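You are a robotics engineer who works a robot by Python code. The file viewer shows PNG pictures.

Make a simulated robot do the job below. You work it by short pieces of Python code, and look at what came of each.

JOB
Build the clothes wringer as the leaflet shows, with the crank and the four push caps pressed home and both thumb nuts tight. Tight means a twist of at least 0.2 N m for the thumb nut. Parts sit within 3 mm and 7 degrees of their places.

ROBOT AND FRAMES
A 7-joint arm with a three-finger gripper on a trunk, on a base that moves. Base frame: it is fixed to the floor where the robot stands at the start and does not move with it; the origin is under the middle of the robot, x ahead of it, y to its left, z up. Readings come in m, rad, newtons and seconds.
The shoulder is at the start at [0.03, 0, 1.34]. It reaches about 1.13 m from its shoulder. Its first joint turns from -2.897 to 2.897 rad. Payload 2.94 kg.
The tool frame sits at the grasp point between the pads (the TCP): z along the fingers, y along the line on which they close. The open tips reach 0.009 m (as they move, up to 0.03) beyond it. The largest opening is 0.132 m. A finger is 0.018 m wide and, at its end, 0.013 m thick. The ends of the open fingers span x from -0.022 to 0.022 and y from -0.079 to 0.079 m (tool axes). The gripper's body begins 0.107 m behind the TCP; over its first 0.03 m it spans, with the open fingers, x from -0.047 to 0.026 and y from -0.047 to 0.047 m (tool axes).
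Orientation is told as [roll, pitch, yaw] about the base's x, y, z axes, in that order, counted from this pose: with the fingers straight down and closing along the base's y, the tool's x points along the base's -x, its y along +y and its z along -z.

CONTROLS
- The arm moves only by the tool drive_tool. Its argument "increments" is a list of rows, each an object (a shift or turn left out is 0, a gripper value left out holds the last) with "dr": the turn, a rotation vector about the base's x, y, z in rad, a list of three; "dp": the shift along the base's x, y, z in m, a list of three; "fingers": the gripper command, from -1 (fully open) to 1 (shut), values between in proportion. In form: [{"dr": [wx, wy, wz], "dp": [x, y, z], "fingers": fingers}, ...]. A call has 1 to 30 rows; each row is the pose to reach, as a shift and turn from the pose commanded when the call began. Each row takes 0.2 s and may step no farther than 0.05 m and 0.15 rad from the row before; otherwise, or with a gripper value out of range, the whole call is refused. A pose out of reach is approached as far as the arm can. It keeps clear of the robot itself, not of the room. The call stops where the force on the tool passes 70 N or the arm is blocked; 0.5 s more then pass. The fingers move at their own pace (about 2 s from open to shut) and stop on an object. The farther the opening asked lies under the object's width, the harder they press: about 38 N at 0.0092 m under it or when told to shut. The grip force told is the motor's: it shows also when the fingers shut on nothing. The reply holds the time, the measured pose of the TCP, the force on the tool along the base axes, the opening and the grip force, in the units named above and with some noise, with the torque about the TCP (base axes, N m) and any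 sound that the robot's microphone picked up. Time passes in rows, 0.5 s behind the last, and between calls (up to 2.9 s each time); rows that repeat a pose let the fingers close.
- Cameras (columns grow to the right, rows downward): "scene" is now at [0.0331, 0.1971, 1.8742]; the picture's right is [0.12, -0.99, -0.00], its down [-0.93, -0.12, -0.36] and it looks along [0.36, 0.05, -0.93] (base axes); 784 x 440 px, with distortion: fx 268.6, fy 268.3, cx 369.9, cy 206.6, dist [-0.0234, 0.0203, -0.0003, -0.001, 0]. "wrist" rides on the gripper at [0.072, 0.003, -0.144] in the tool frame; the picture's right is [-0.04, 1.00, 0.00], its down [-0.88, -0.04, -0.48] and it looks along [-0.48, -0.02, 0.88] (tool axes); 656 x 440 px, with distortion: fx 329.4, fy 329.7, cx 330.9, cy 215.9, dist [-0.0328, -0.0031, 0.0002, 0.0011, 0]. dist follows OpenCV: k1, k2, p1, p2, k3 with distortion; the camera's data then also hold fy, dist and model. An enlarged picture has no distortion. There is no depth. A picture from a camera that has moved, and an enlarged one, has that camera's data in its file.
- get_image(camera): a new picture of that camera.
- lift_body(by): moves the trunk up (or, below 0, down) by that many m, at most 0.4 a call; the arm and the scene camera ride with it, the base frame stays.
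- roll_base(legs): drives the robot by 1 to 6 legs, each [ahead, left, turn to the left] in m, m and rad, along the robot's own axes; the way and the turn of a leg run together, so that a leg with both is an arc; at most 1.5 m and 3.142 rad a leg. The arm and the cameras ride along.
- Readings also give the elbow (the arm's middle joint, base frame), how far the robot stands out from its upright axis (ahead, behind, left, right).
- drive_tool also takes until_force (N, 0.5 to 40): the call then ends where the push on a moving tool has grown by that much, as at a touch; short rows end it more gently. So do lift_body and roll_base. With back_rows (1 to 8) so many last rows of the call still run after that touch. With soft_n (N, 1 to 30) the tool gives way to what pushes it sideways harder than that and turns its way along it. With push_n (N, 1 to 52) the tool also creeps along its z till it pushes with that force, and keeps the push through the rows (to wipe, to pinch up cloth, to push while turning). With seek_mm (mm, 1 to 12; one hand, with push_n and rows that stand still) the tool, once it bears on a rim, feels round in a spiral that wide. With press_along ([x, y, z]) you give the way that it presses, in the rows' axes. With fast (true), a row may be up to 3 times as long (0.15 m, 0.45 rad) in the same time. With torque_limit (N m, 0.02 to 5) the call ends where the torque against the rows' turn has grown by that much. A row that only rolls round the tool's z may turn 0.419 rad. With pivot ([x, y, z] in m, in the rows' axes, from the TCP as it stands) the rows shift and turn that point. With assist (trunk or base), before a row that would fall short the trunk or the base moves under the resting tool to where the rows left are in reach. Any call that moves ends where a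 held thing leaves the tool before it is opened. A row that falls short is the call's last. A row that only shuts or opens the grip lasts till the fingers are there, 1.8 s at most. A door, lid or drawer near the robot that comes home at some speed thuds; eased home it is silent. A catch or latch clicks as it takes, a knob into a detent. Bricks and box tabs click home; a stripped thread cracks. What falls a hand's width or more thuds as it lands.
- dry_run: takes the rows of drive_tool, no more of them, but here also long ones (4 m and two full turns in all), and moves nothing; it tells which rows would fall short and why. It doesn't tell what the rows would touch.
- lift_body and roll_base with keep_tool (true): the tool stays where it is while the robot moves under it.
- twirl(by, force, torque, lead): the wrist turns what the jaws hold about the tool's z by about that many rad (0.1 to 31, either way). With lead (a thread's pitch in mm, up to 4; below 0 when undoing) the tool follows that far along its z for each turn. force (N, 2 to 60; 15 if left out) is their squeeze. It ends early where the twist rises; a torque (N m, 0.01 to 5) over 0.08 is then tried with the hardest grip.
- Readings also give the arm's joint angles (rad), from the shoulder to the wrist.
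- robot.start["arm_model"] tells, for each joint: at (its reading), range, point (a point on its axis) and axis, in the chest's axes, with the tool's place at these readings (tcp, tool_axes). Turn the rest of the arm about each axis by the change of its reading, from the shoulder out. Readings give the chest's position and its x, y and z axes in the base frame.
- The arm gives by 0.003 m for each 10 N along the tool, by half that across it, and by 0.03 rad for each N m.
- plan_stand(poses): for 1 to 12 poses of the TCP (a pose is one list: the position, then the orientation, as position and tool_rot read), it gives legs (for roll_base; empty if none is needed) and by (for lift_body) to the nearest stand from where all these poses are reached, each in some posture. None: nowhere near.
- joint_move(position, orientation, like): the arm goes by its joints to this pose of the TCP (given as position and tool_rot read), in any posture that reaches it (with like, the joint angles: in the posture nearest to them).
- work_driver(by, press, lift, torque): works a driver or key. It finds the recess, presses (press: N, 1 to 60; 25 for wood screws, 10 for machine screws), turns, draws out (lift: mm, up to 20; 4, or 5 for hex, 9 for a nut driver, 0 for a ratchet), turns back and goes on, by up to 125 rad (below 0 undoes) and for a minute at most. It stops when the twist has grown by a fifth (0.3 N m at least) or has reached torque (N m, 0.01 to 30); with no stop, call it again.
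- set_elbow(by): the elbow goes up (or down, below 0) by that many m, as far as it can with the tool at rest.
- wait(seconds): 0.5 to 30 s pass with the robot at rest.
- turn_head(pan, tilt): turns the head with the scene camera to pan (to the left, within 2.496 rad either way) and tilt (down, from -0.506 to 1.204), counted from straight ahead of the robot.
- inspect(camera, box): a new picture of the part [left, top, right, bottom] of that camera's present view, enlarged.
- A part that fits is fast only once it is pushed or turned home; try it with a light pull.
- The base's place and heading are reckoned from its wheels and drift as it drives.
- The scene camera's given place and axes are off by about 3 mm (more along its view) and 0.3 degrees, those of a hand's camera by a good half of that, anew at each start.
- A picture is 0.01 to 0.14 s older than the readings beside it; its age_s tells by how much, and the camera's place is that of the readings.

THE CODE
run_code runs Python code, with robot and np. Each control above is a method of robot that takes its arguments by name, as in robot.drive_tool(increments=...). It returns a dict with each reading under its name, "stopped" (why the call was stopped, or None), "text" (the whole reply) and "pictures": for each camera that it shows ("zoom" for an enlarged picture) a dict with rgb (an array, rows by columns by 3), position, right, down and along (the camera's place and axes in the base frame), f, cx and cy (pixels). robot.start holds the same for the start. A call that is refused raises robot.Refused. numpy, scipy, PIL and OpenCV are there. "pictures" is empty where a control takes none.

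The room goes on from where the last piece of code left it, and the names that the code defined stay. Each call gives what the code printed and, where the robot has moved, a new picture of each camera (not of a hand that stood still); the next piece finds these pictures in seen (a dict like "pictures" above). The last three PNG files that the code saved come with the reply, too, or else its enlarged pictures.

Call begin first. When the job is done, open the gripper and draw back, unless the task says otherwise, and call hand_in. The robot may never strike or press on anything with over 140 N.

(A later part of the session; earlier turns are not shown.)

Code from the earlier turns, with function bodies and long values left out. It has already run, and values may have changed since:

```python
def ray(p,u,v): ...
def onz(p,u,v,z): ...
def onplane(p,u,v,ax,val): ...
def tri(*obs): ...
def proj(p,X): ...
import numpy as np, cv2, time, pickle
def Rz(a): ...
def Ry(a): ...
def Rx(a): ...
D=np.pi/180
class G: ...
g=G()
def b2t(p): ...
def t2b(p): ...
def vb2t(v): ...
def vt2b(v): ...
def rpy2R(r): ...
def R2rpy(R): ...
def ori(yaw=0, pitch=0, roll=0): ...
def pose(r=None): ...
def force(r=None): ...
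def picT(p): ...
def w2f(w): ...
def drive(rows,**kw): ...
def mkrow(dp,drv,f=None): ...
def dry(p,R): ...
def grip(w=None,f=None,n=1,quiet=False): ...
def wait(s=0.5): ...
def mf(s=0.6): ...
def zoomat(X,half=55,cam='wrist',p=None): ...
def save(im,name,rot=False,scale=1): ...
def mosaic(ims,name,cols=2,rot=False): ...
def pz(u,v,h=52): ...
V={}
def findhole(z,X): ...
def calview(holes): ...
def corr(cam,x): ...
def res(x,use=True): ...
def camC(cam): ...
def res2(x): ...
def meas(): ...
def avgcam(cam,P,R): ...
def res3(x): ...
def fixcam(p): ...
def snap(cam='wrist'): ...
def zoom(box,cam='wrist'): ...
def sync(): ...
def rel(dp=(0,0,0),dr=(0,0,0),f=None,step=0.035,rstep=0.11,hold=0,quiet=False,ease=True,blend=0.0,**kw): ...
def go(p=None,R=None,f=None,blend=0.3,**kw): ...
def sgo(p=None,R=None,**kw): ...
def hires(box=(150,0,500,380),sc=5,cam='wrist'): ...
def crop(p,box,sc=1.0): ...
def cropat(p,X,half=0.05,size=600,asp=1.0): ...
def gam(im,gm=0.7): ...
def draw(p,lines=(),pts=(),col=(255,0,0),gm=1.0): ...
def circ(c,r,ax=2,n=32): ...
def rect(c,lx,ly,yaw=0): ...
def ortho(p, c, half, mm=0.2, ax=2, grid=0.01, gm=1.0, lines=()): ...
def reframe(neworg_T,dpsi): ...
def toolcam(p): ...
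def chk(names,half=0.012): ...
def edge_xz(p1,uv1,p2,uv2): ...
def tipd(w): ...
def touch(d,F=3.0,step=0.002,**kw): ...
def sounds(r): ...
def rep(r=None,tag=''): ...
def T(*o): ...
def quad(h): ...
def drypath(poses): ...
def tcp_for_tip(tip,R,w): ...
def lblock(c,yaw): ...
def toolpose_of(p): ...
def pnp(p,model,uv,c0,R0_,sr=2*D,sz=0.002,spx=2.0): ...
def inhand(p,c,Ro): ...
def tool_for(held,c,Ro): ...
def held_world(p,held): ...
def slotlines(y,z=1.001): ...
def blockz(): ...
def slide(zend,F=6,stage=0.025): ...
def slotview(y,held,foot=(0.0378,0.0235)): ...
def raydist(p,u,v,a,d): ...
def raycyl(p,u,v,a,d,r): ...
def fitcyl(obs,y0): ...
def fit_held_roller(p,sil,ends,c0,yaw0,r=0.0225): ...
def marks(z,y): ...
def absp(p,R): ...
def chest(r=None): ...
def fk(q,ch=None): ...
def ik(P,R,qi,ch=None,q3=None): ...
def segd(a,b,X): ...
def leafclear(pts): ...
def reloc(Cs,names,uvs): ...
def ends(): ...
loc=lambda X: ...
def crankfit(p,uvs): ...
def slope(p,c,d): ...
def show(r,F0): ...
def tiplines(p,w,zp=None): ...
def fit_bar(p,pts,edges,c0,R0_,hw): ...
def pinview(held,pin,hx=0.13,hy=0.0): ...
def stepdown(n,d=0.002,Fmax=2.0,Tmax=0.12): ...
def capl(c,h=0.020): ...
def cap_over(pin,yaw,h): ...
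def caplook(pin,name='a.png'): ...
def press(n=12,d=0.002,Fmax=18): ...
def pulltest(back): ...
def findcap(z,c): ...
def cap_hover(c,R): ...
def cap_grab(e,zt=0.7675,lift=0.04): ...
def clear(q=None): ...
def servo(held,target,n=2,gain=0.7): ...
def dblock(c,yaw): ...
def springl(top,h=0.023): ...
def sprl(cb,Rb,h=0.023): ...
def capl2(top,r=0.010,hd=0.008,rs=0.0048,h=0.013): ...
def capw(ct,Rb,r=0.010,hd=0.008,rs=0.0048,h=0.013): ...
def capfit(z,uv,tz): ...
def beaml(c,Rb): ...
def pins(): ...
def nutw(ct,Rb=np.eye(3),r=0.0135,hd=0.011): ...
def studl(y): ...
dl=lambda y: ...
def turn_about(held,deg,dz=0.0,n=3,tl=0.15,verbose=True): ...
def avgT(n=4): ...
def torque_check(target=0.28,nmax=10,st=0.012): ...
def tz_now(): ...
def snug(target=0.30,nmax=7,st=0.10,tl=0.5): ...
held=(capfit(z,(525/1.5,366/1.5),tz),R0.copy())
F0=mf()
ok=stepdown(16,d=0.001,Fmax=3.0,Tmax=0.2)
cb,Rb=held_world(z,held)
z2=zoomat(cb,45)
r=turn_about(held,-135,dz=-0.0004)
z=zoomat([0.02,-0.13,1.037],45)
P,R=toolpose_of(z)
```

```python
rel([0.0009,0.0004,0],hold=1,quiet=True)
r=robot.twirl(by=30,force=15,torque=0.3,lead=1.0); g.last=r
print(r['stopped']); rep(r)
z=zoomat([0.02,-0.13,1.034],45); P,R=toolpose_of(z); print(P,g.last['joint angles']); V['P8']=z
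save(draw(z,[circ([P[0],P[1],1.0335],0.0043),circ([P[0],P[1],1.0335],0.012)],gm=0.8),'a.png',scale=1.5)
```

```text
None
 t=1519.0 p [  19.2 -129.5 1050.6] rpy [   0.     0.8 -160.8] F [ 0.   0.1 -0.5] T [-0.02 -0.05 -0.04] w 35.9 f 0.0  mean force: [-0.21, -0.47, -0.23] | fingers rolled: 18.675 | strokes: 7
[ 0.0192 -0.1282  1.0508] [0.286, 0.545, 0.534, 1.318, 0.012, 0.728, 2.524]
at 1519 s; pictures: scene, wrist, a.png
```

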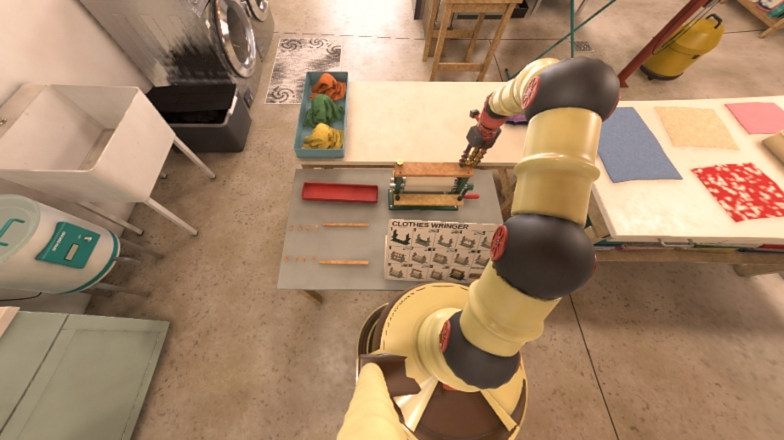

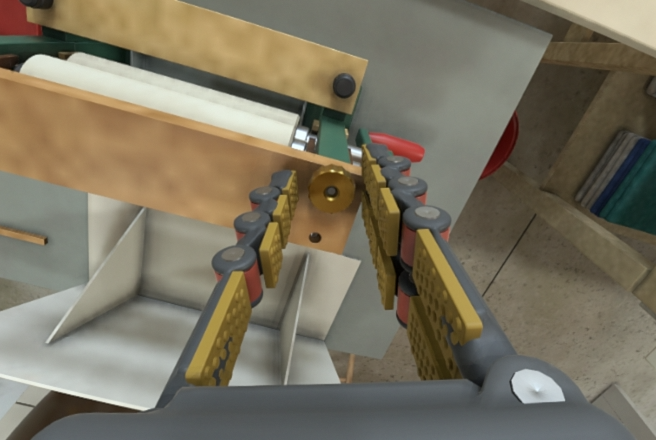

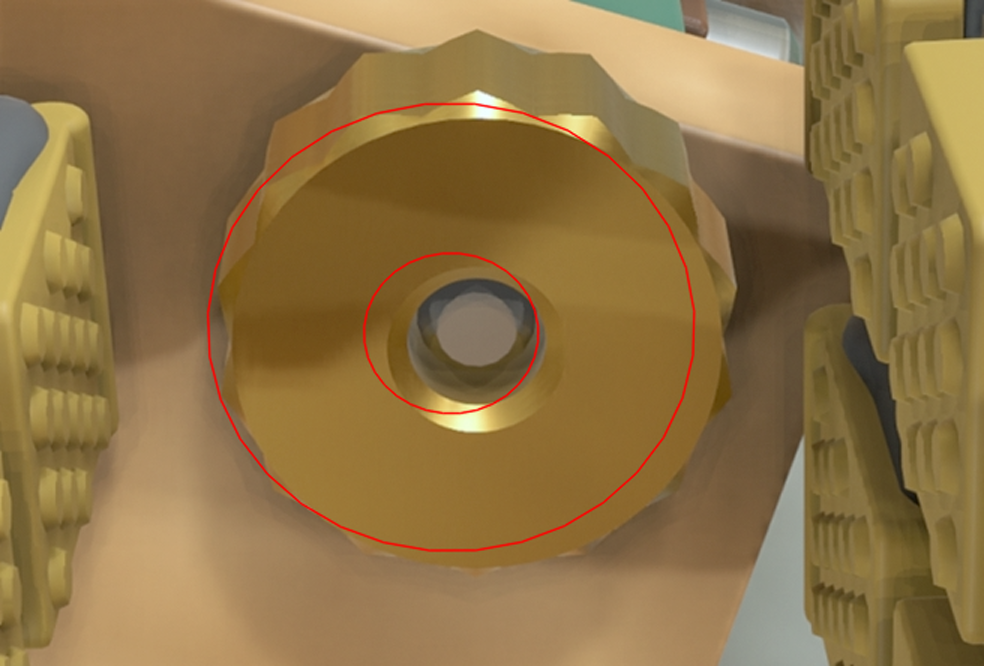

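```python
sync()
sgo([0.0200,-0.1297,1.0512],ori(-80,0),quiet=True,rstep=0.13)
sgo([0.0203,-0.1297,1.0512],ori(10,0),quiet=True,rstep=0.13)
r=robot.twirl(by=12,force=15,torque=0.3,lead=1.0); g.last=r
print(r['stopped']); rep(r)
z=zoomat([0.02,-0.13,1.034],45); P,R=toolpose_of(z); print(P,g.last['joint angles']); V['P9']=z
save(draw(z,[circ([P[0],P[1],1.0335],0.0043),circ([P[0],P[1],1.0335],0.012)],gm=0.8),'a.png',scale=1.5)
```

```text
the twist at the wrist rose to the torque asked for
 t=1562.0 p [  20.6 -128.6 1051. ] rpy [   0.2    0.2 -103.5] F [-0.6 -0.   0.3] T [-0.    0.04  0.03] w 36.7 f 0.1 the twist at the wrist rose to the torque asked for mean force: [0.73, 0.6, -0.54] | fingers rolled: 5.009 | strokes: 5 | stopped: the twist at the wrist rose to the torque asked for
[ 0.0202 -0.1286  1.0515] [0.284, 0.548, 0.534, 1.307, 0.007, 0.744, 1.527]
at 1562 s; pictures: scene, wrist, a.png
```

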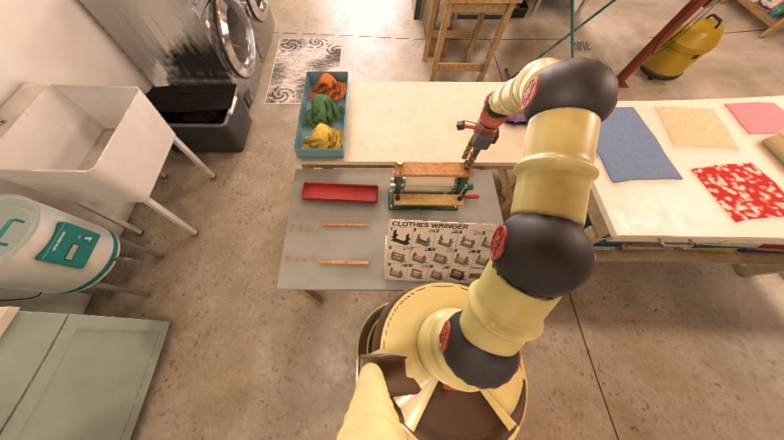

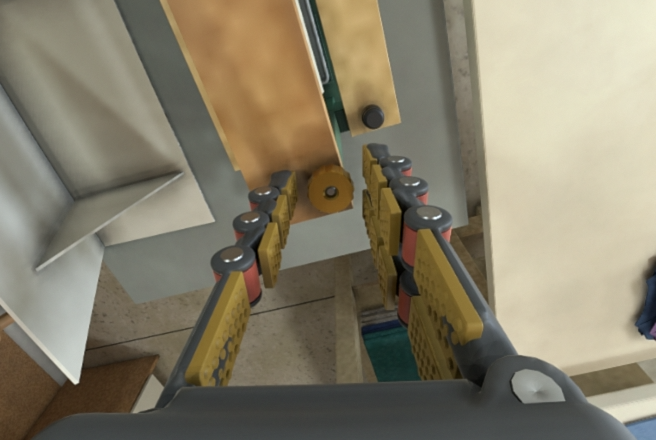

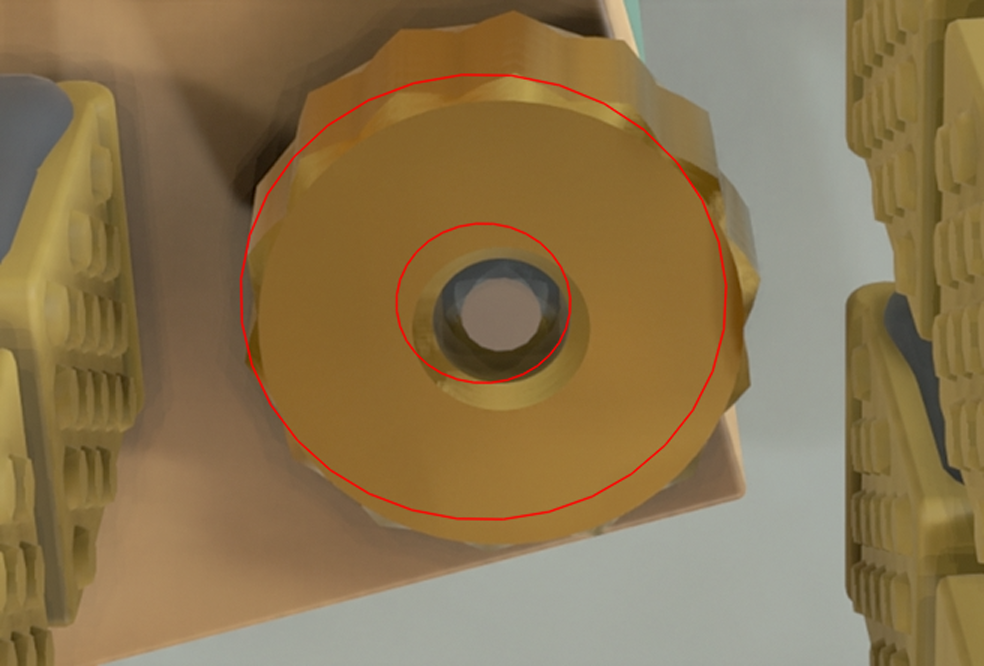

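```python
sync()
rel([0.0005,-0.001,0],hold=1,quiet=True)
grip(0.012,n=2)
def oo(q,y): return np.array(ortho(q,[0.02,y,1.0325],0.016,mm=0.07,grid=0.005,gm=0.6))
ims=[oo(zoomat([0.02,-0.13,1.034],45),-0.13)]
for k in range(2):
    snug(nmax=1,st=0.19)
    ims.append(oo(zoomat([0.02,-0.13,1.034],45),-0.13))
mosaic(ims,'a.png',cols=3)
```

```text
t=1564.6 p [  19.8 -130.7 1050.1] rpy [   0.     0.3 -103.6] F [-3.2 -0.5  0.2] T [-0.02  0.03 -0.06] w 24.1 f 37.8  mean force: [-0.9, -0.08, 0.6]
None -113.97 [0.22, 0.16, 0.12, 0.11] [-3.8 -1.9 -0.7] [] 0.0241 1.705
None -124.8 [0.29, 0.12, 0.1, 0.07] [-0.8 -0.2  0. ] [] 0.0241 1.895
at 1573 s; pictures: scene, wrist, a.png
```

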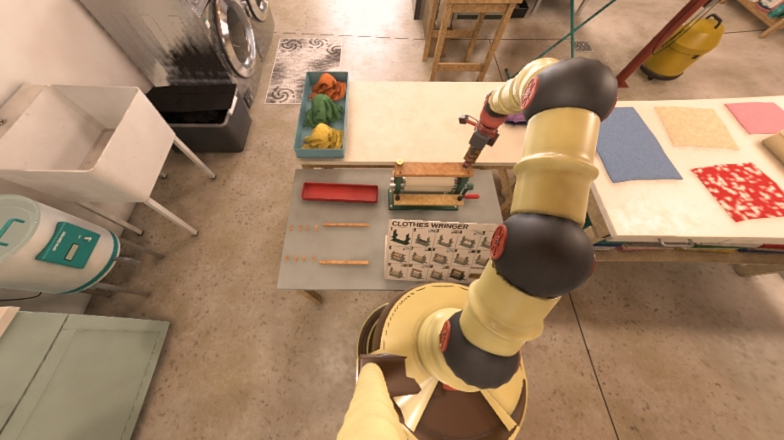

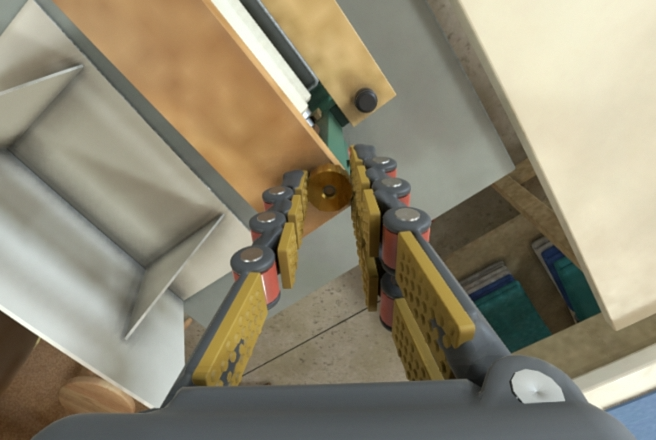

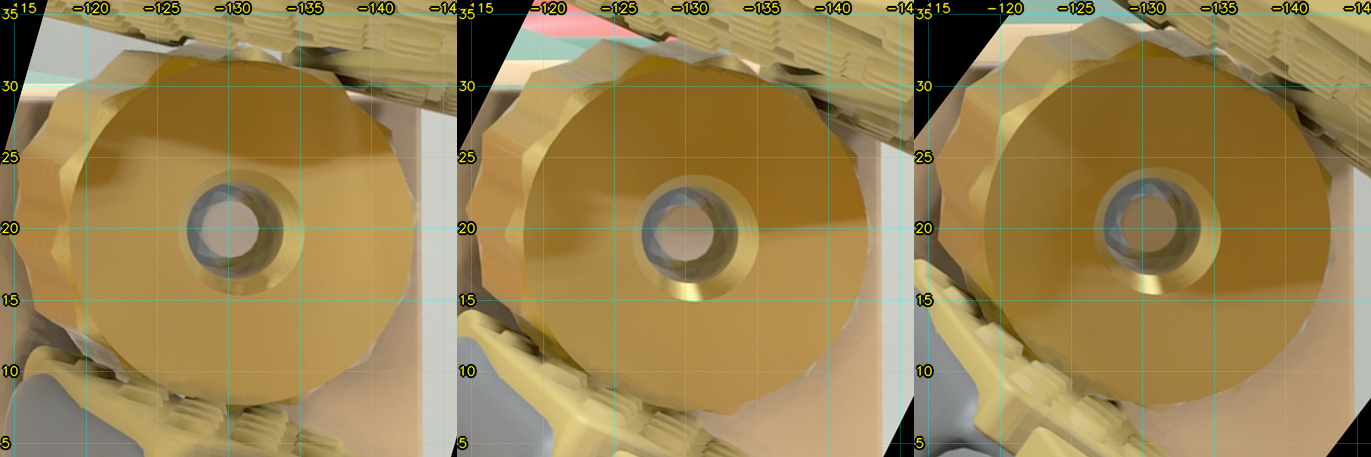

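```python
snug(nmax=1,st=0.19)
ims.append(oo(zoomat([0.02,-0.13,1.034],45),-0.13))
mosaic(ims[-2:],'a.png',cols=2)
grip(0.040,n=2)
r=rel([0,0,0.06],step=0.01,ease=False,until_force=5)
```

```text
None -136.03 [0.38, 0.17, 0.13, 0.12] [-4.3 -0.9 -2.3] [] 0.0245 2.084
 t=1579.8 p [  20.8 -129.8 1051.4] rpy [   0.1    0.1 -135.9] F [-0.6 -0.4  0.3] T [ 0.03 -0.01  0.02] w 40.2 f 0.0  mean force: [-0.68, -0.42, -0.25]
 t=1582.7 p [  21.9 -129.5 1110.9] rpy [   0.1    0.1 -135.9] F [ 0.1 -0.1  0. ] T [0.02 0.02 0.01] w 40.2 f 0.0
at 1583 s; pictures: scene, wrist, a.png
```

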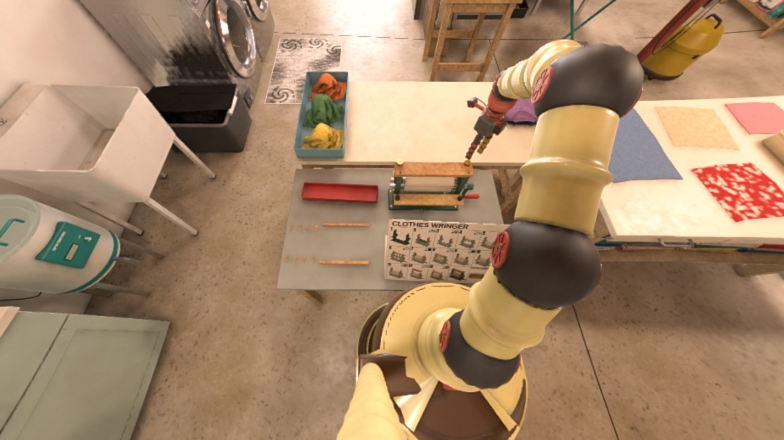

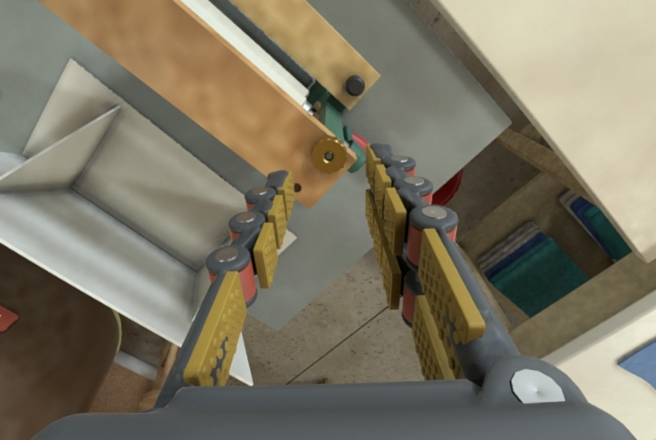

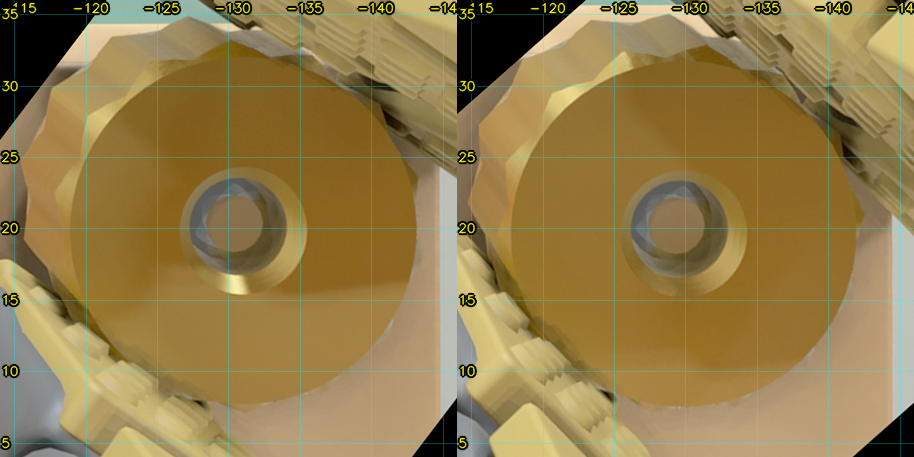

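```python
sgo([0.02,-0.22,1.13],ori(-60,0),quiet=True)
sgo([0.0,-0.30,1.13],ori(20,0),quiet=True)
Rs=Rx(35*D)@ori(90,0)
sgo([0.0,-0.33,1.10],Rx(15*D)@ori(70,0),quiet=True)
sgo([0.0,-0.33,0.98],Rs); print(clear())
z=zoomat([0,-0.13,0.985],60); V['Q1']=z
z2=zoomat([0,-0.16,0.87],110); V['Q2']=z2
mosaic([gam(z['rgb'],0.7),gam(z2['rgb'],0.7)],'a.png')
```

```text
t=1595.2 p [  -0.4 -330.4  979.6] rpy [  0.1 -35.2  90.2] F [ 0.1 -0.2  0.4] T [0.06 0.02 0.  ] w 40.2 f 0.1  
[np.float64(0.328), np.float64(0.336)]
at 1595 s; pictures: scene, wrist, a.png
```

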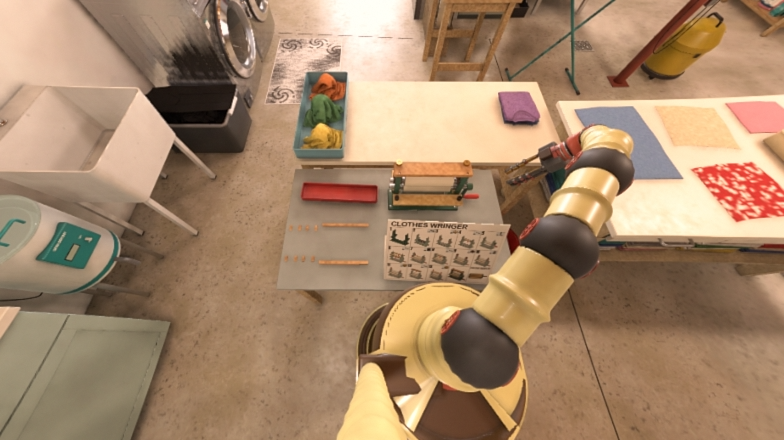

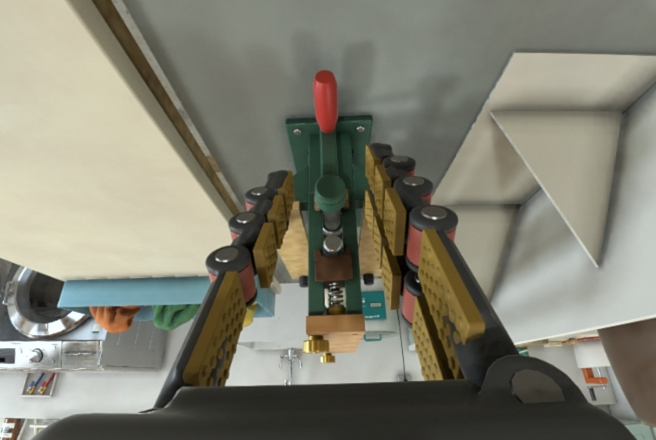

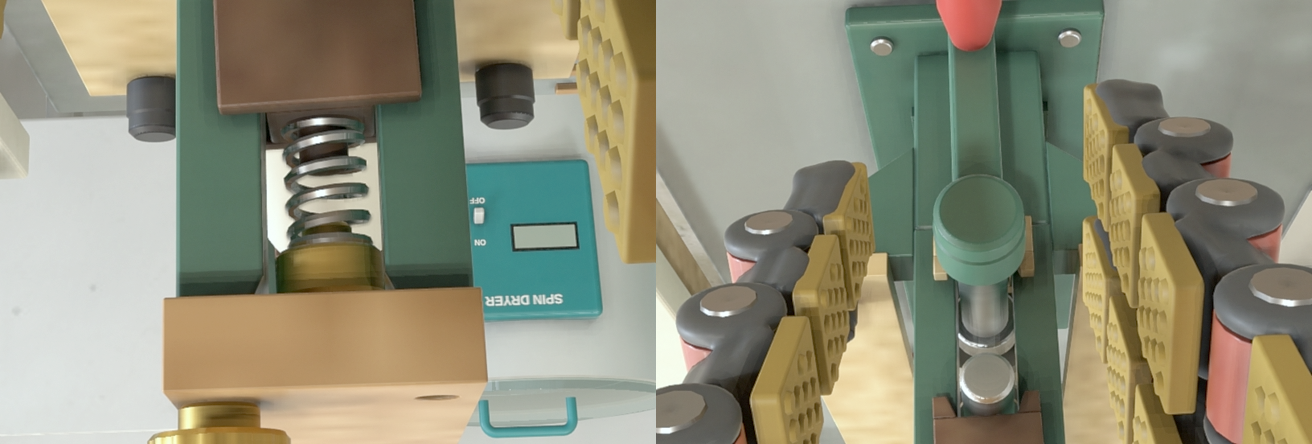

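```python
sgo([0.0,-0.33,1.12],Rx(15*D)@ori(70,0),quiet=True)
sgo([0.0,-0.15,1.14],ori(20,0),quiet=True)
sgo([0.05,0.0,1.16],ori(0,0),quiet=True)
top=zoom([100,0,560,230]); V['Q3']=top
sgo([0.0,0.25,1.14],ori(-60,0),quiet=True)
Rs=Rx(-35*D)@ori(-90,0)
sgo([0.0,0.33,1.10],Rx(-15*D)@ori(-90,0),quiet=True)
sgo([0.0,0.33,0.98],Rs); print(clear())
z=zoomat([0,0.13,0.995],60); V['Q4']=z
z2=zoomat([0,0.14,0.87],100); V['Q5']=z2
mosaic([gam(z['rgb'],0.7)[::-1,::-1],gam(z2['rgb'],0.7)[::-1,::-1],gam(top['rgb'],0.8)],'a.png')
```

```text
t=1608.8 p [ -1.1 331.8 979.3] rpy [  0.  -35.  -89.7] F [-0.3  0.6  0.3] T [-0.02 -0.04  0.01] w 40.2 f 0.0  
[np.float64(0.36), np.float64(0.335)]
at 1609 s; pictures: scene, wrist, a.png
```

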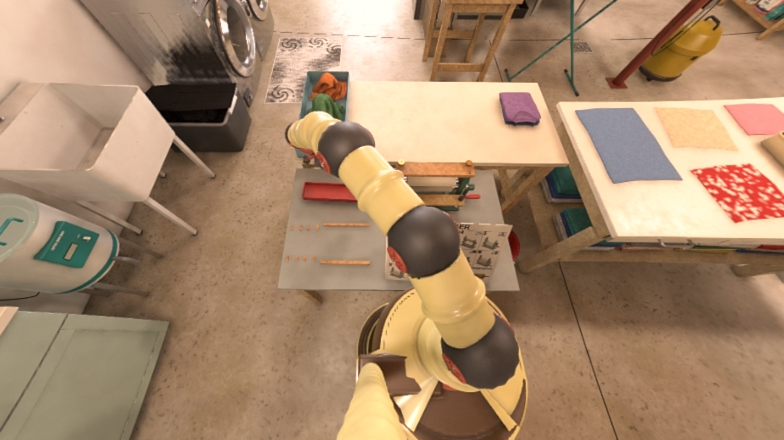

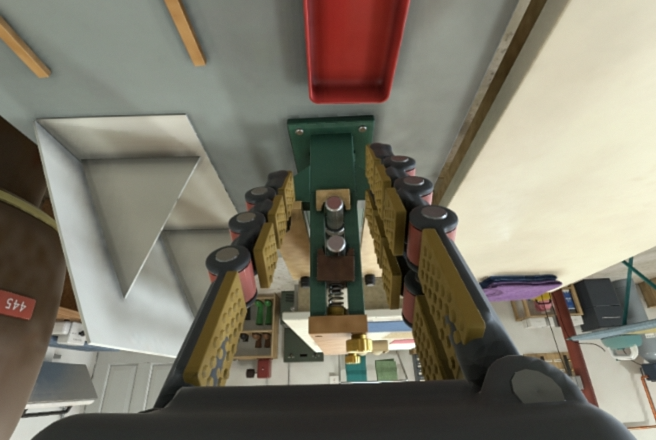

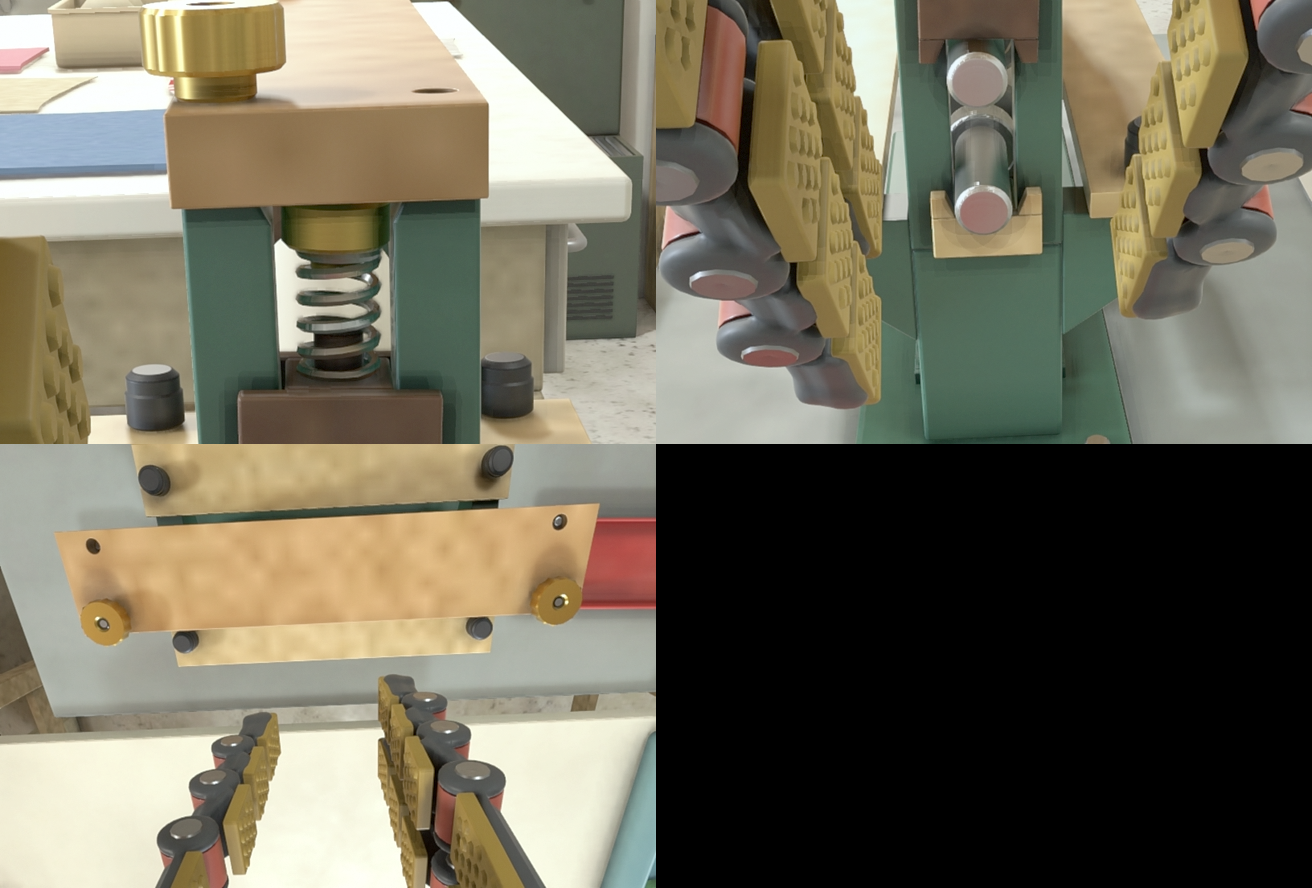

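```python
sgo([0.0,0.35,1.13],Rx(-15*D)@ori(-80,0),quiet=True)
sgo([-0.25,0.45,1.20],ori(-10,0),f=-1)
wait(3)
zs=zoomat([0,-0.02,0.92],55,'scene'); save(zs['rgb'],'a.png',scale=1.6)
```

```text
t=1613.8 p [-249.5  450.2 1201.9] rpy [-0.2  0.1 -9.8] F [-0.4  0.4  0.2] T [-0.01 -0.02  0.  ] w 131.8 f 0.0
at 1617 s; pictures: scene, wrist, a.png
```

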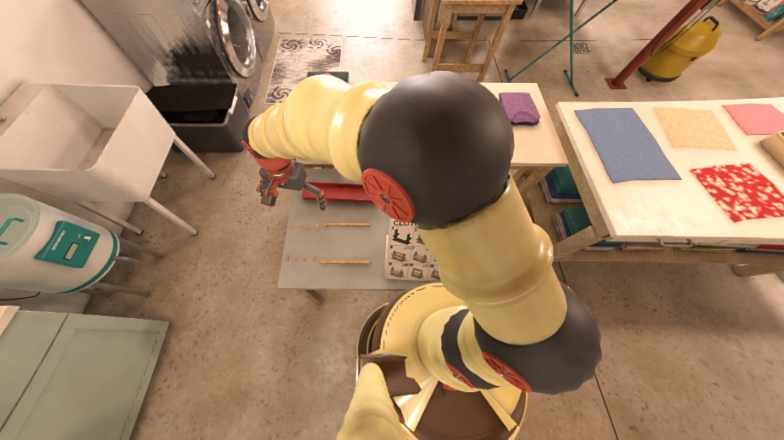

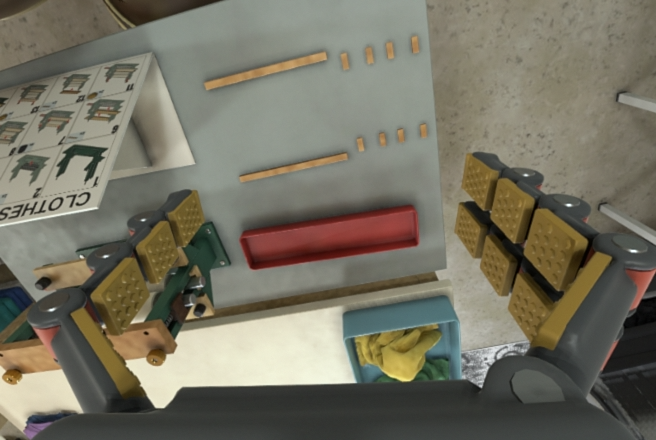

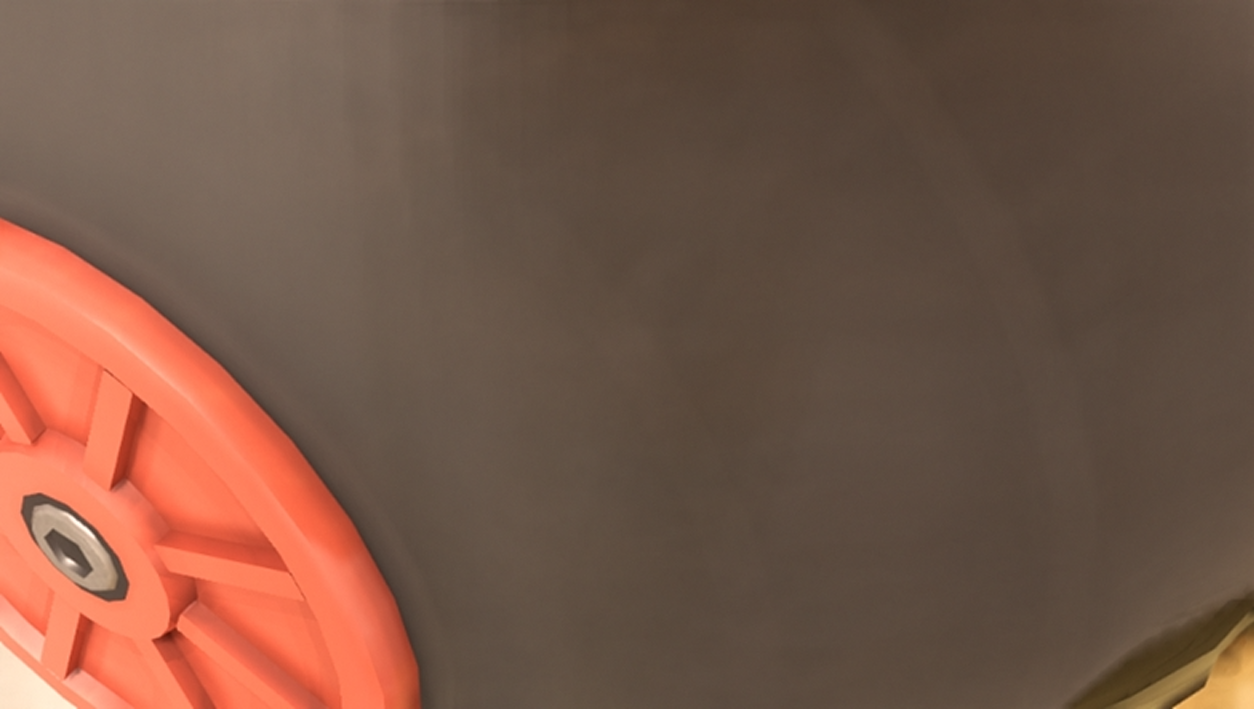

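```python
sgo([-0.12,0.1,1.22],ori(-10,0),quiet=True)
sgo([-0.17,-0.36,1.20],ori(-15,0))
wait(2)
zs=zoomat([0,-0.02,0.92],55,'scene'); save(gam(zs['rgb'],0.85),'a.png',scale=1.6)
```

```text
t=1624.3 p [-169.  -357.1 1200.2] rpy [  0.    0.2 -14.9] F [-0.2 -0.5 -0.6] T [ 0.02  0.01 -0.01] w 131.8 f 0.1
at 1626 s; pictures: scene, wrist, a.png
```

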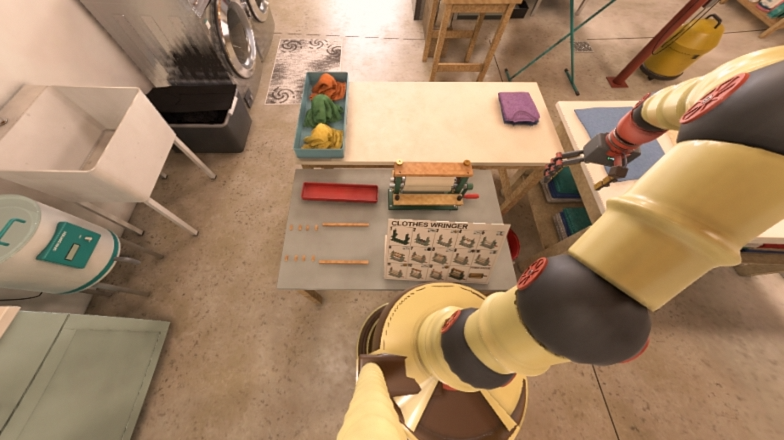

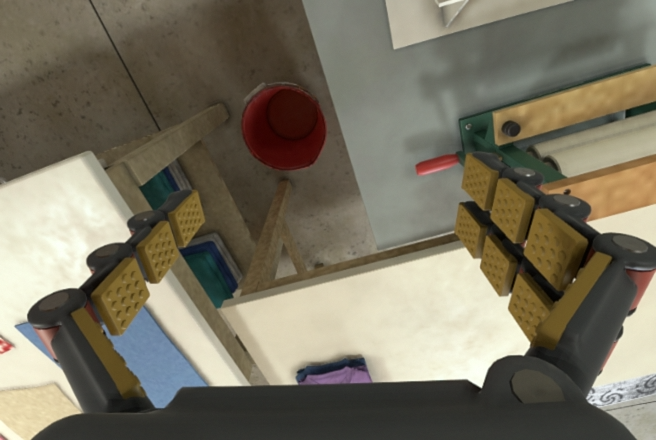

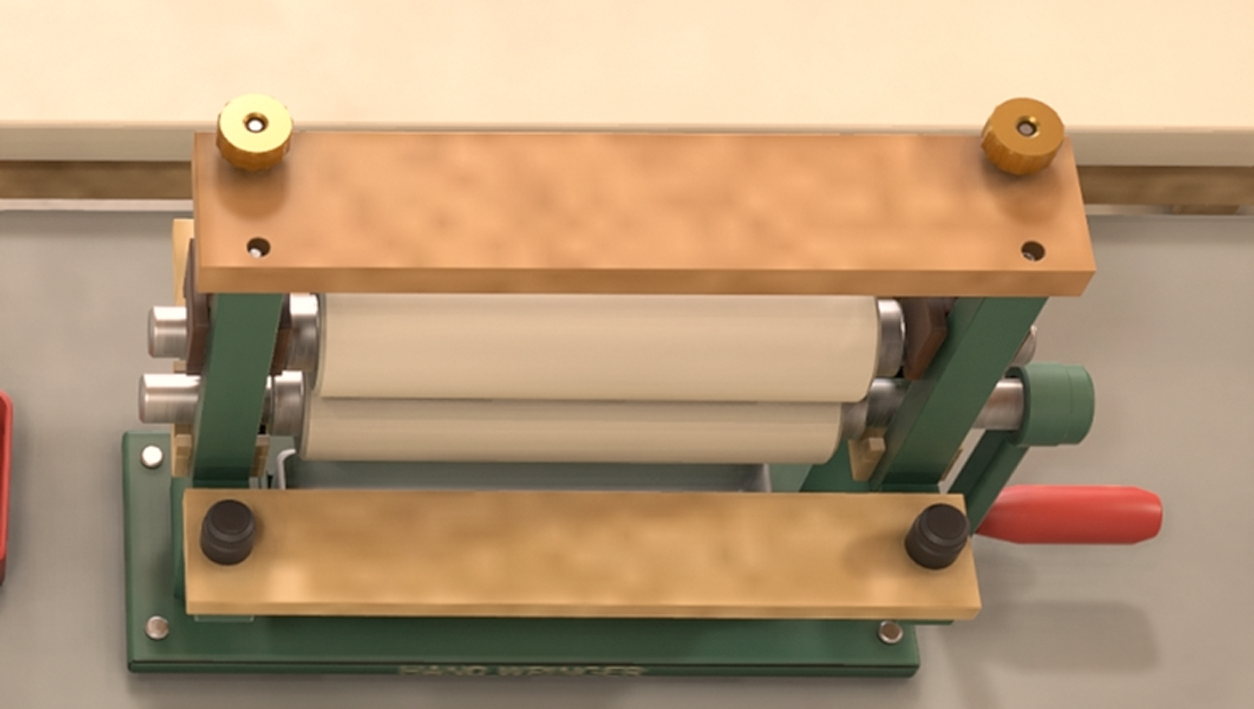

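```python
sgo([-0.12,-0.107,1.13],ori(0,0),f=w2f(0.09),quiet=True)
sgo([-0.09,-0.110,1.09],ori(0,0),quiet=True); print(clear())
za=zoomat([-0.015,-0.11,0.90],45); print(za['position'])
sgo([-0.09,0.104,1.09],ori(0,0),quiet=True); print(clear())
zb=zoomat([-0.015,0.11,0.90],45); print(zb['position'])
V['Z1'],V['Z2']=za,zb
def yl(y): return np.linspace([-0.03,y,0.86],[-0.02,y,0.96],10)
mosaic([draw(za,[yl(-0.100),yl(-0.110),yl(-0.119)],gm=0.6)[::-1,::-1],draw(zb,[yl(0.100),yl(0.110),yl(0.119)],gm=0.6)[::-1,::-1]],'a.png')
sgo([-0.17,-0.36,1.20],ori(-15,0),f=-1,quiet=True)
```

```text
[np.float64(0.294), np.float64(0.283)]
[-0.1609 -0.1073  1.2344]
[np.float64(0.295), np.float64(0.284)]
[-0.1618  0.1086  1.2345]
Traceback (most recent call last):
  File "code204", line 8, in <module>
    mosaic([draw(za,[yl(-0.100),yl(-0.110),yl(-0.119)],gm=0.6)[::-1,::-1],draw(zb,[yl(0.100),yl(0.110),yl(0.119)],gm=0.6)[::-1,::-1]],'a.png')
            ~~~~~~~~~~~~~~~~~~~~~~~~~~~~~~~~~~~~~~~~~~~~~~~~~~^^^^^^^^^^^
KeyError: (slice(None, None, -1), slice(None, None, -1))
at 1634 s; pictures: scene, wrist, 2364_zoom.png, 2368_zoom.png
```

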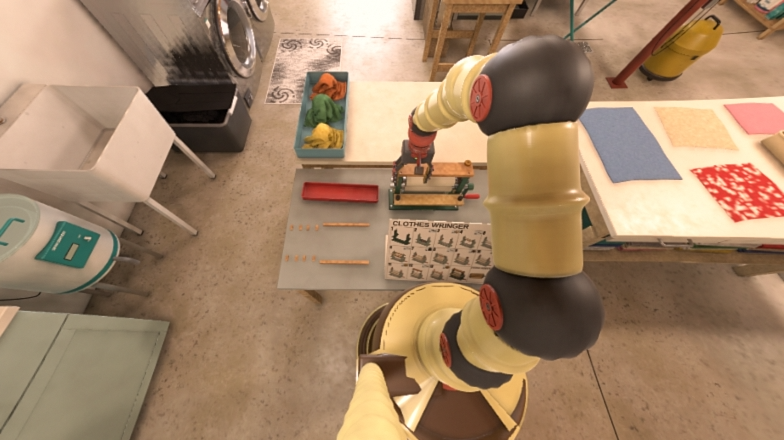

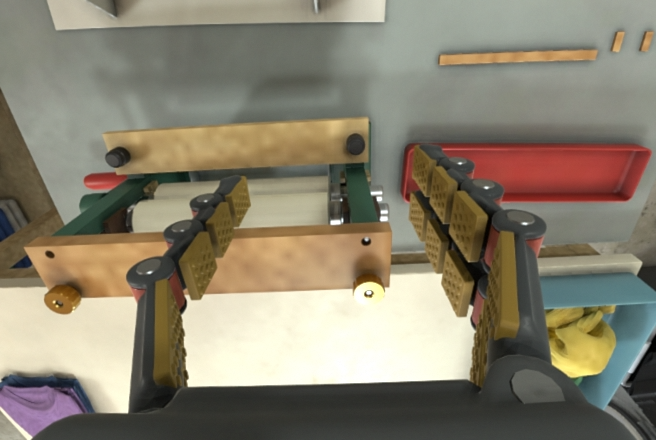

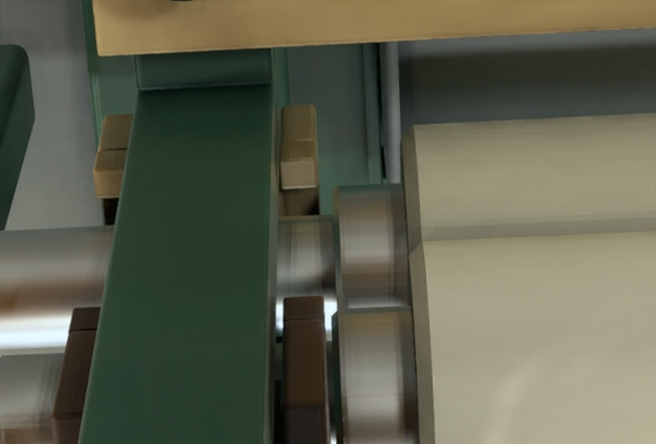

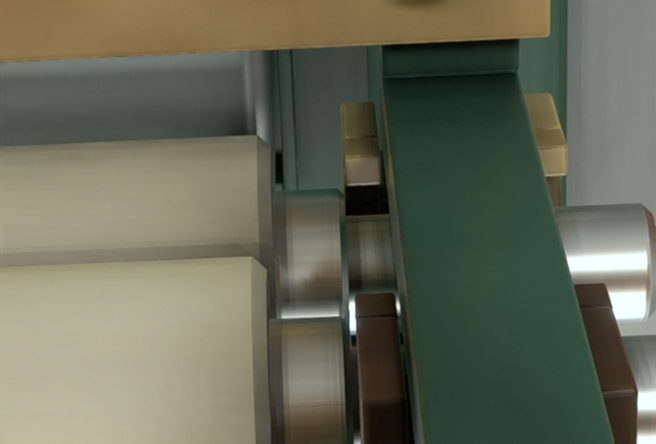

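```python
sgo([-0.10,0.104,1.20],ori(0,0),quiet=True)
sgo([-0.17,-0.36,1.22],ori(-15,0),f=-1)
wait(2)
zs=zoomat([0,-0.02,0.92],55,'scene'); save(gam(zs['rgb'],0.85),'a.png',scale=1.3)
```

```text
t=1639.1 p [-170.1 -363.3 1219. ] rpy [  0.2   0.  -14.8] F [ 0.7 -0.9 -0.5] T [-0.02  0.    0.02] w 131.5 f 0.0
at 1641 s; pictures: scene, wrist, a.png
```

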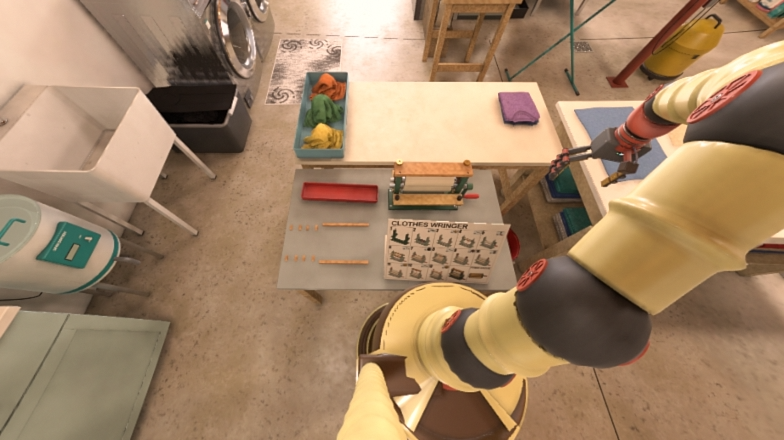

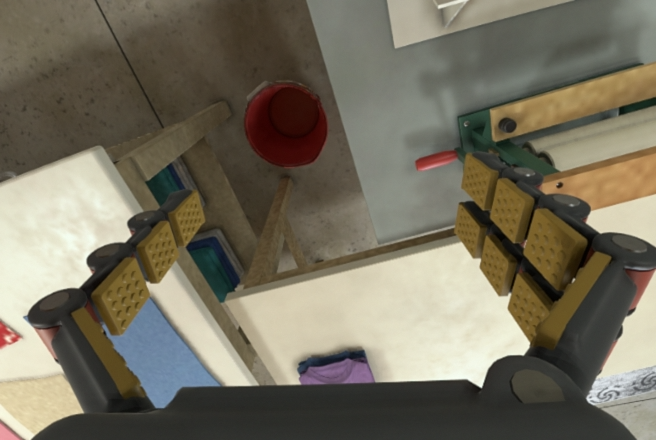

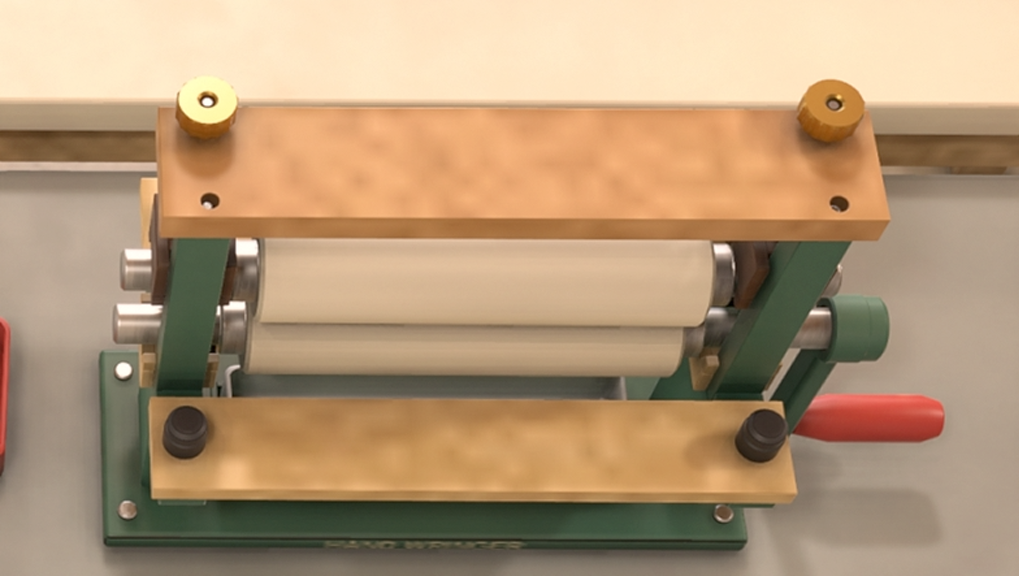

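Request:
hand_in()

```text
Handed in.
```

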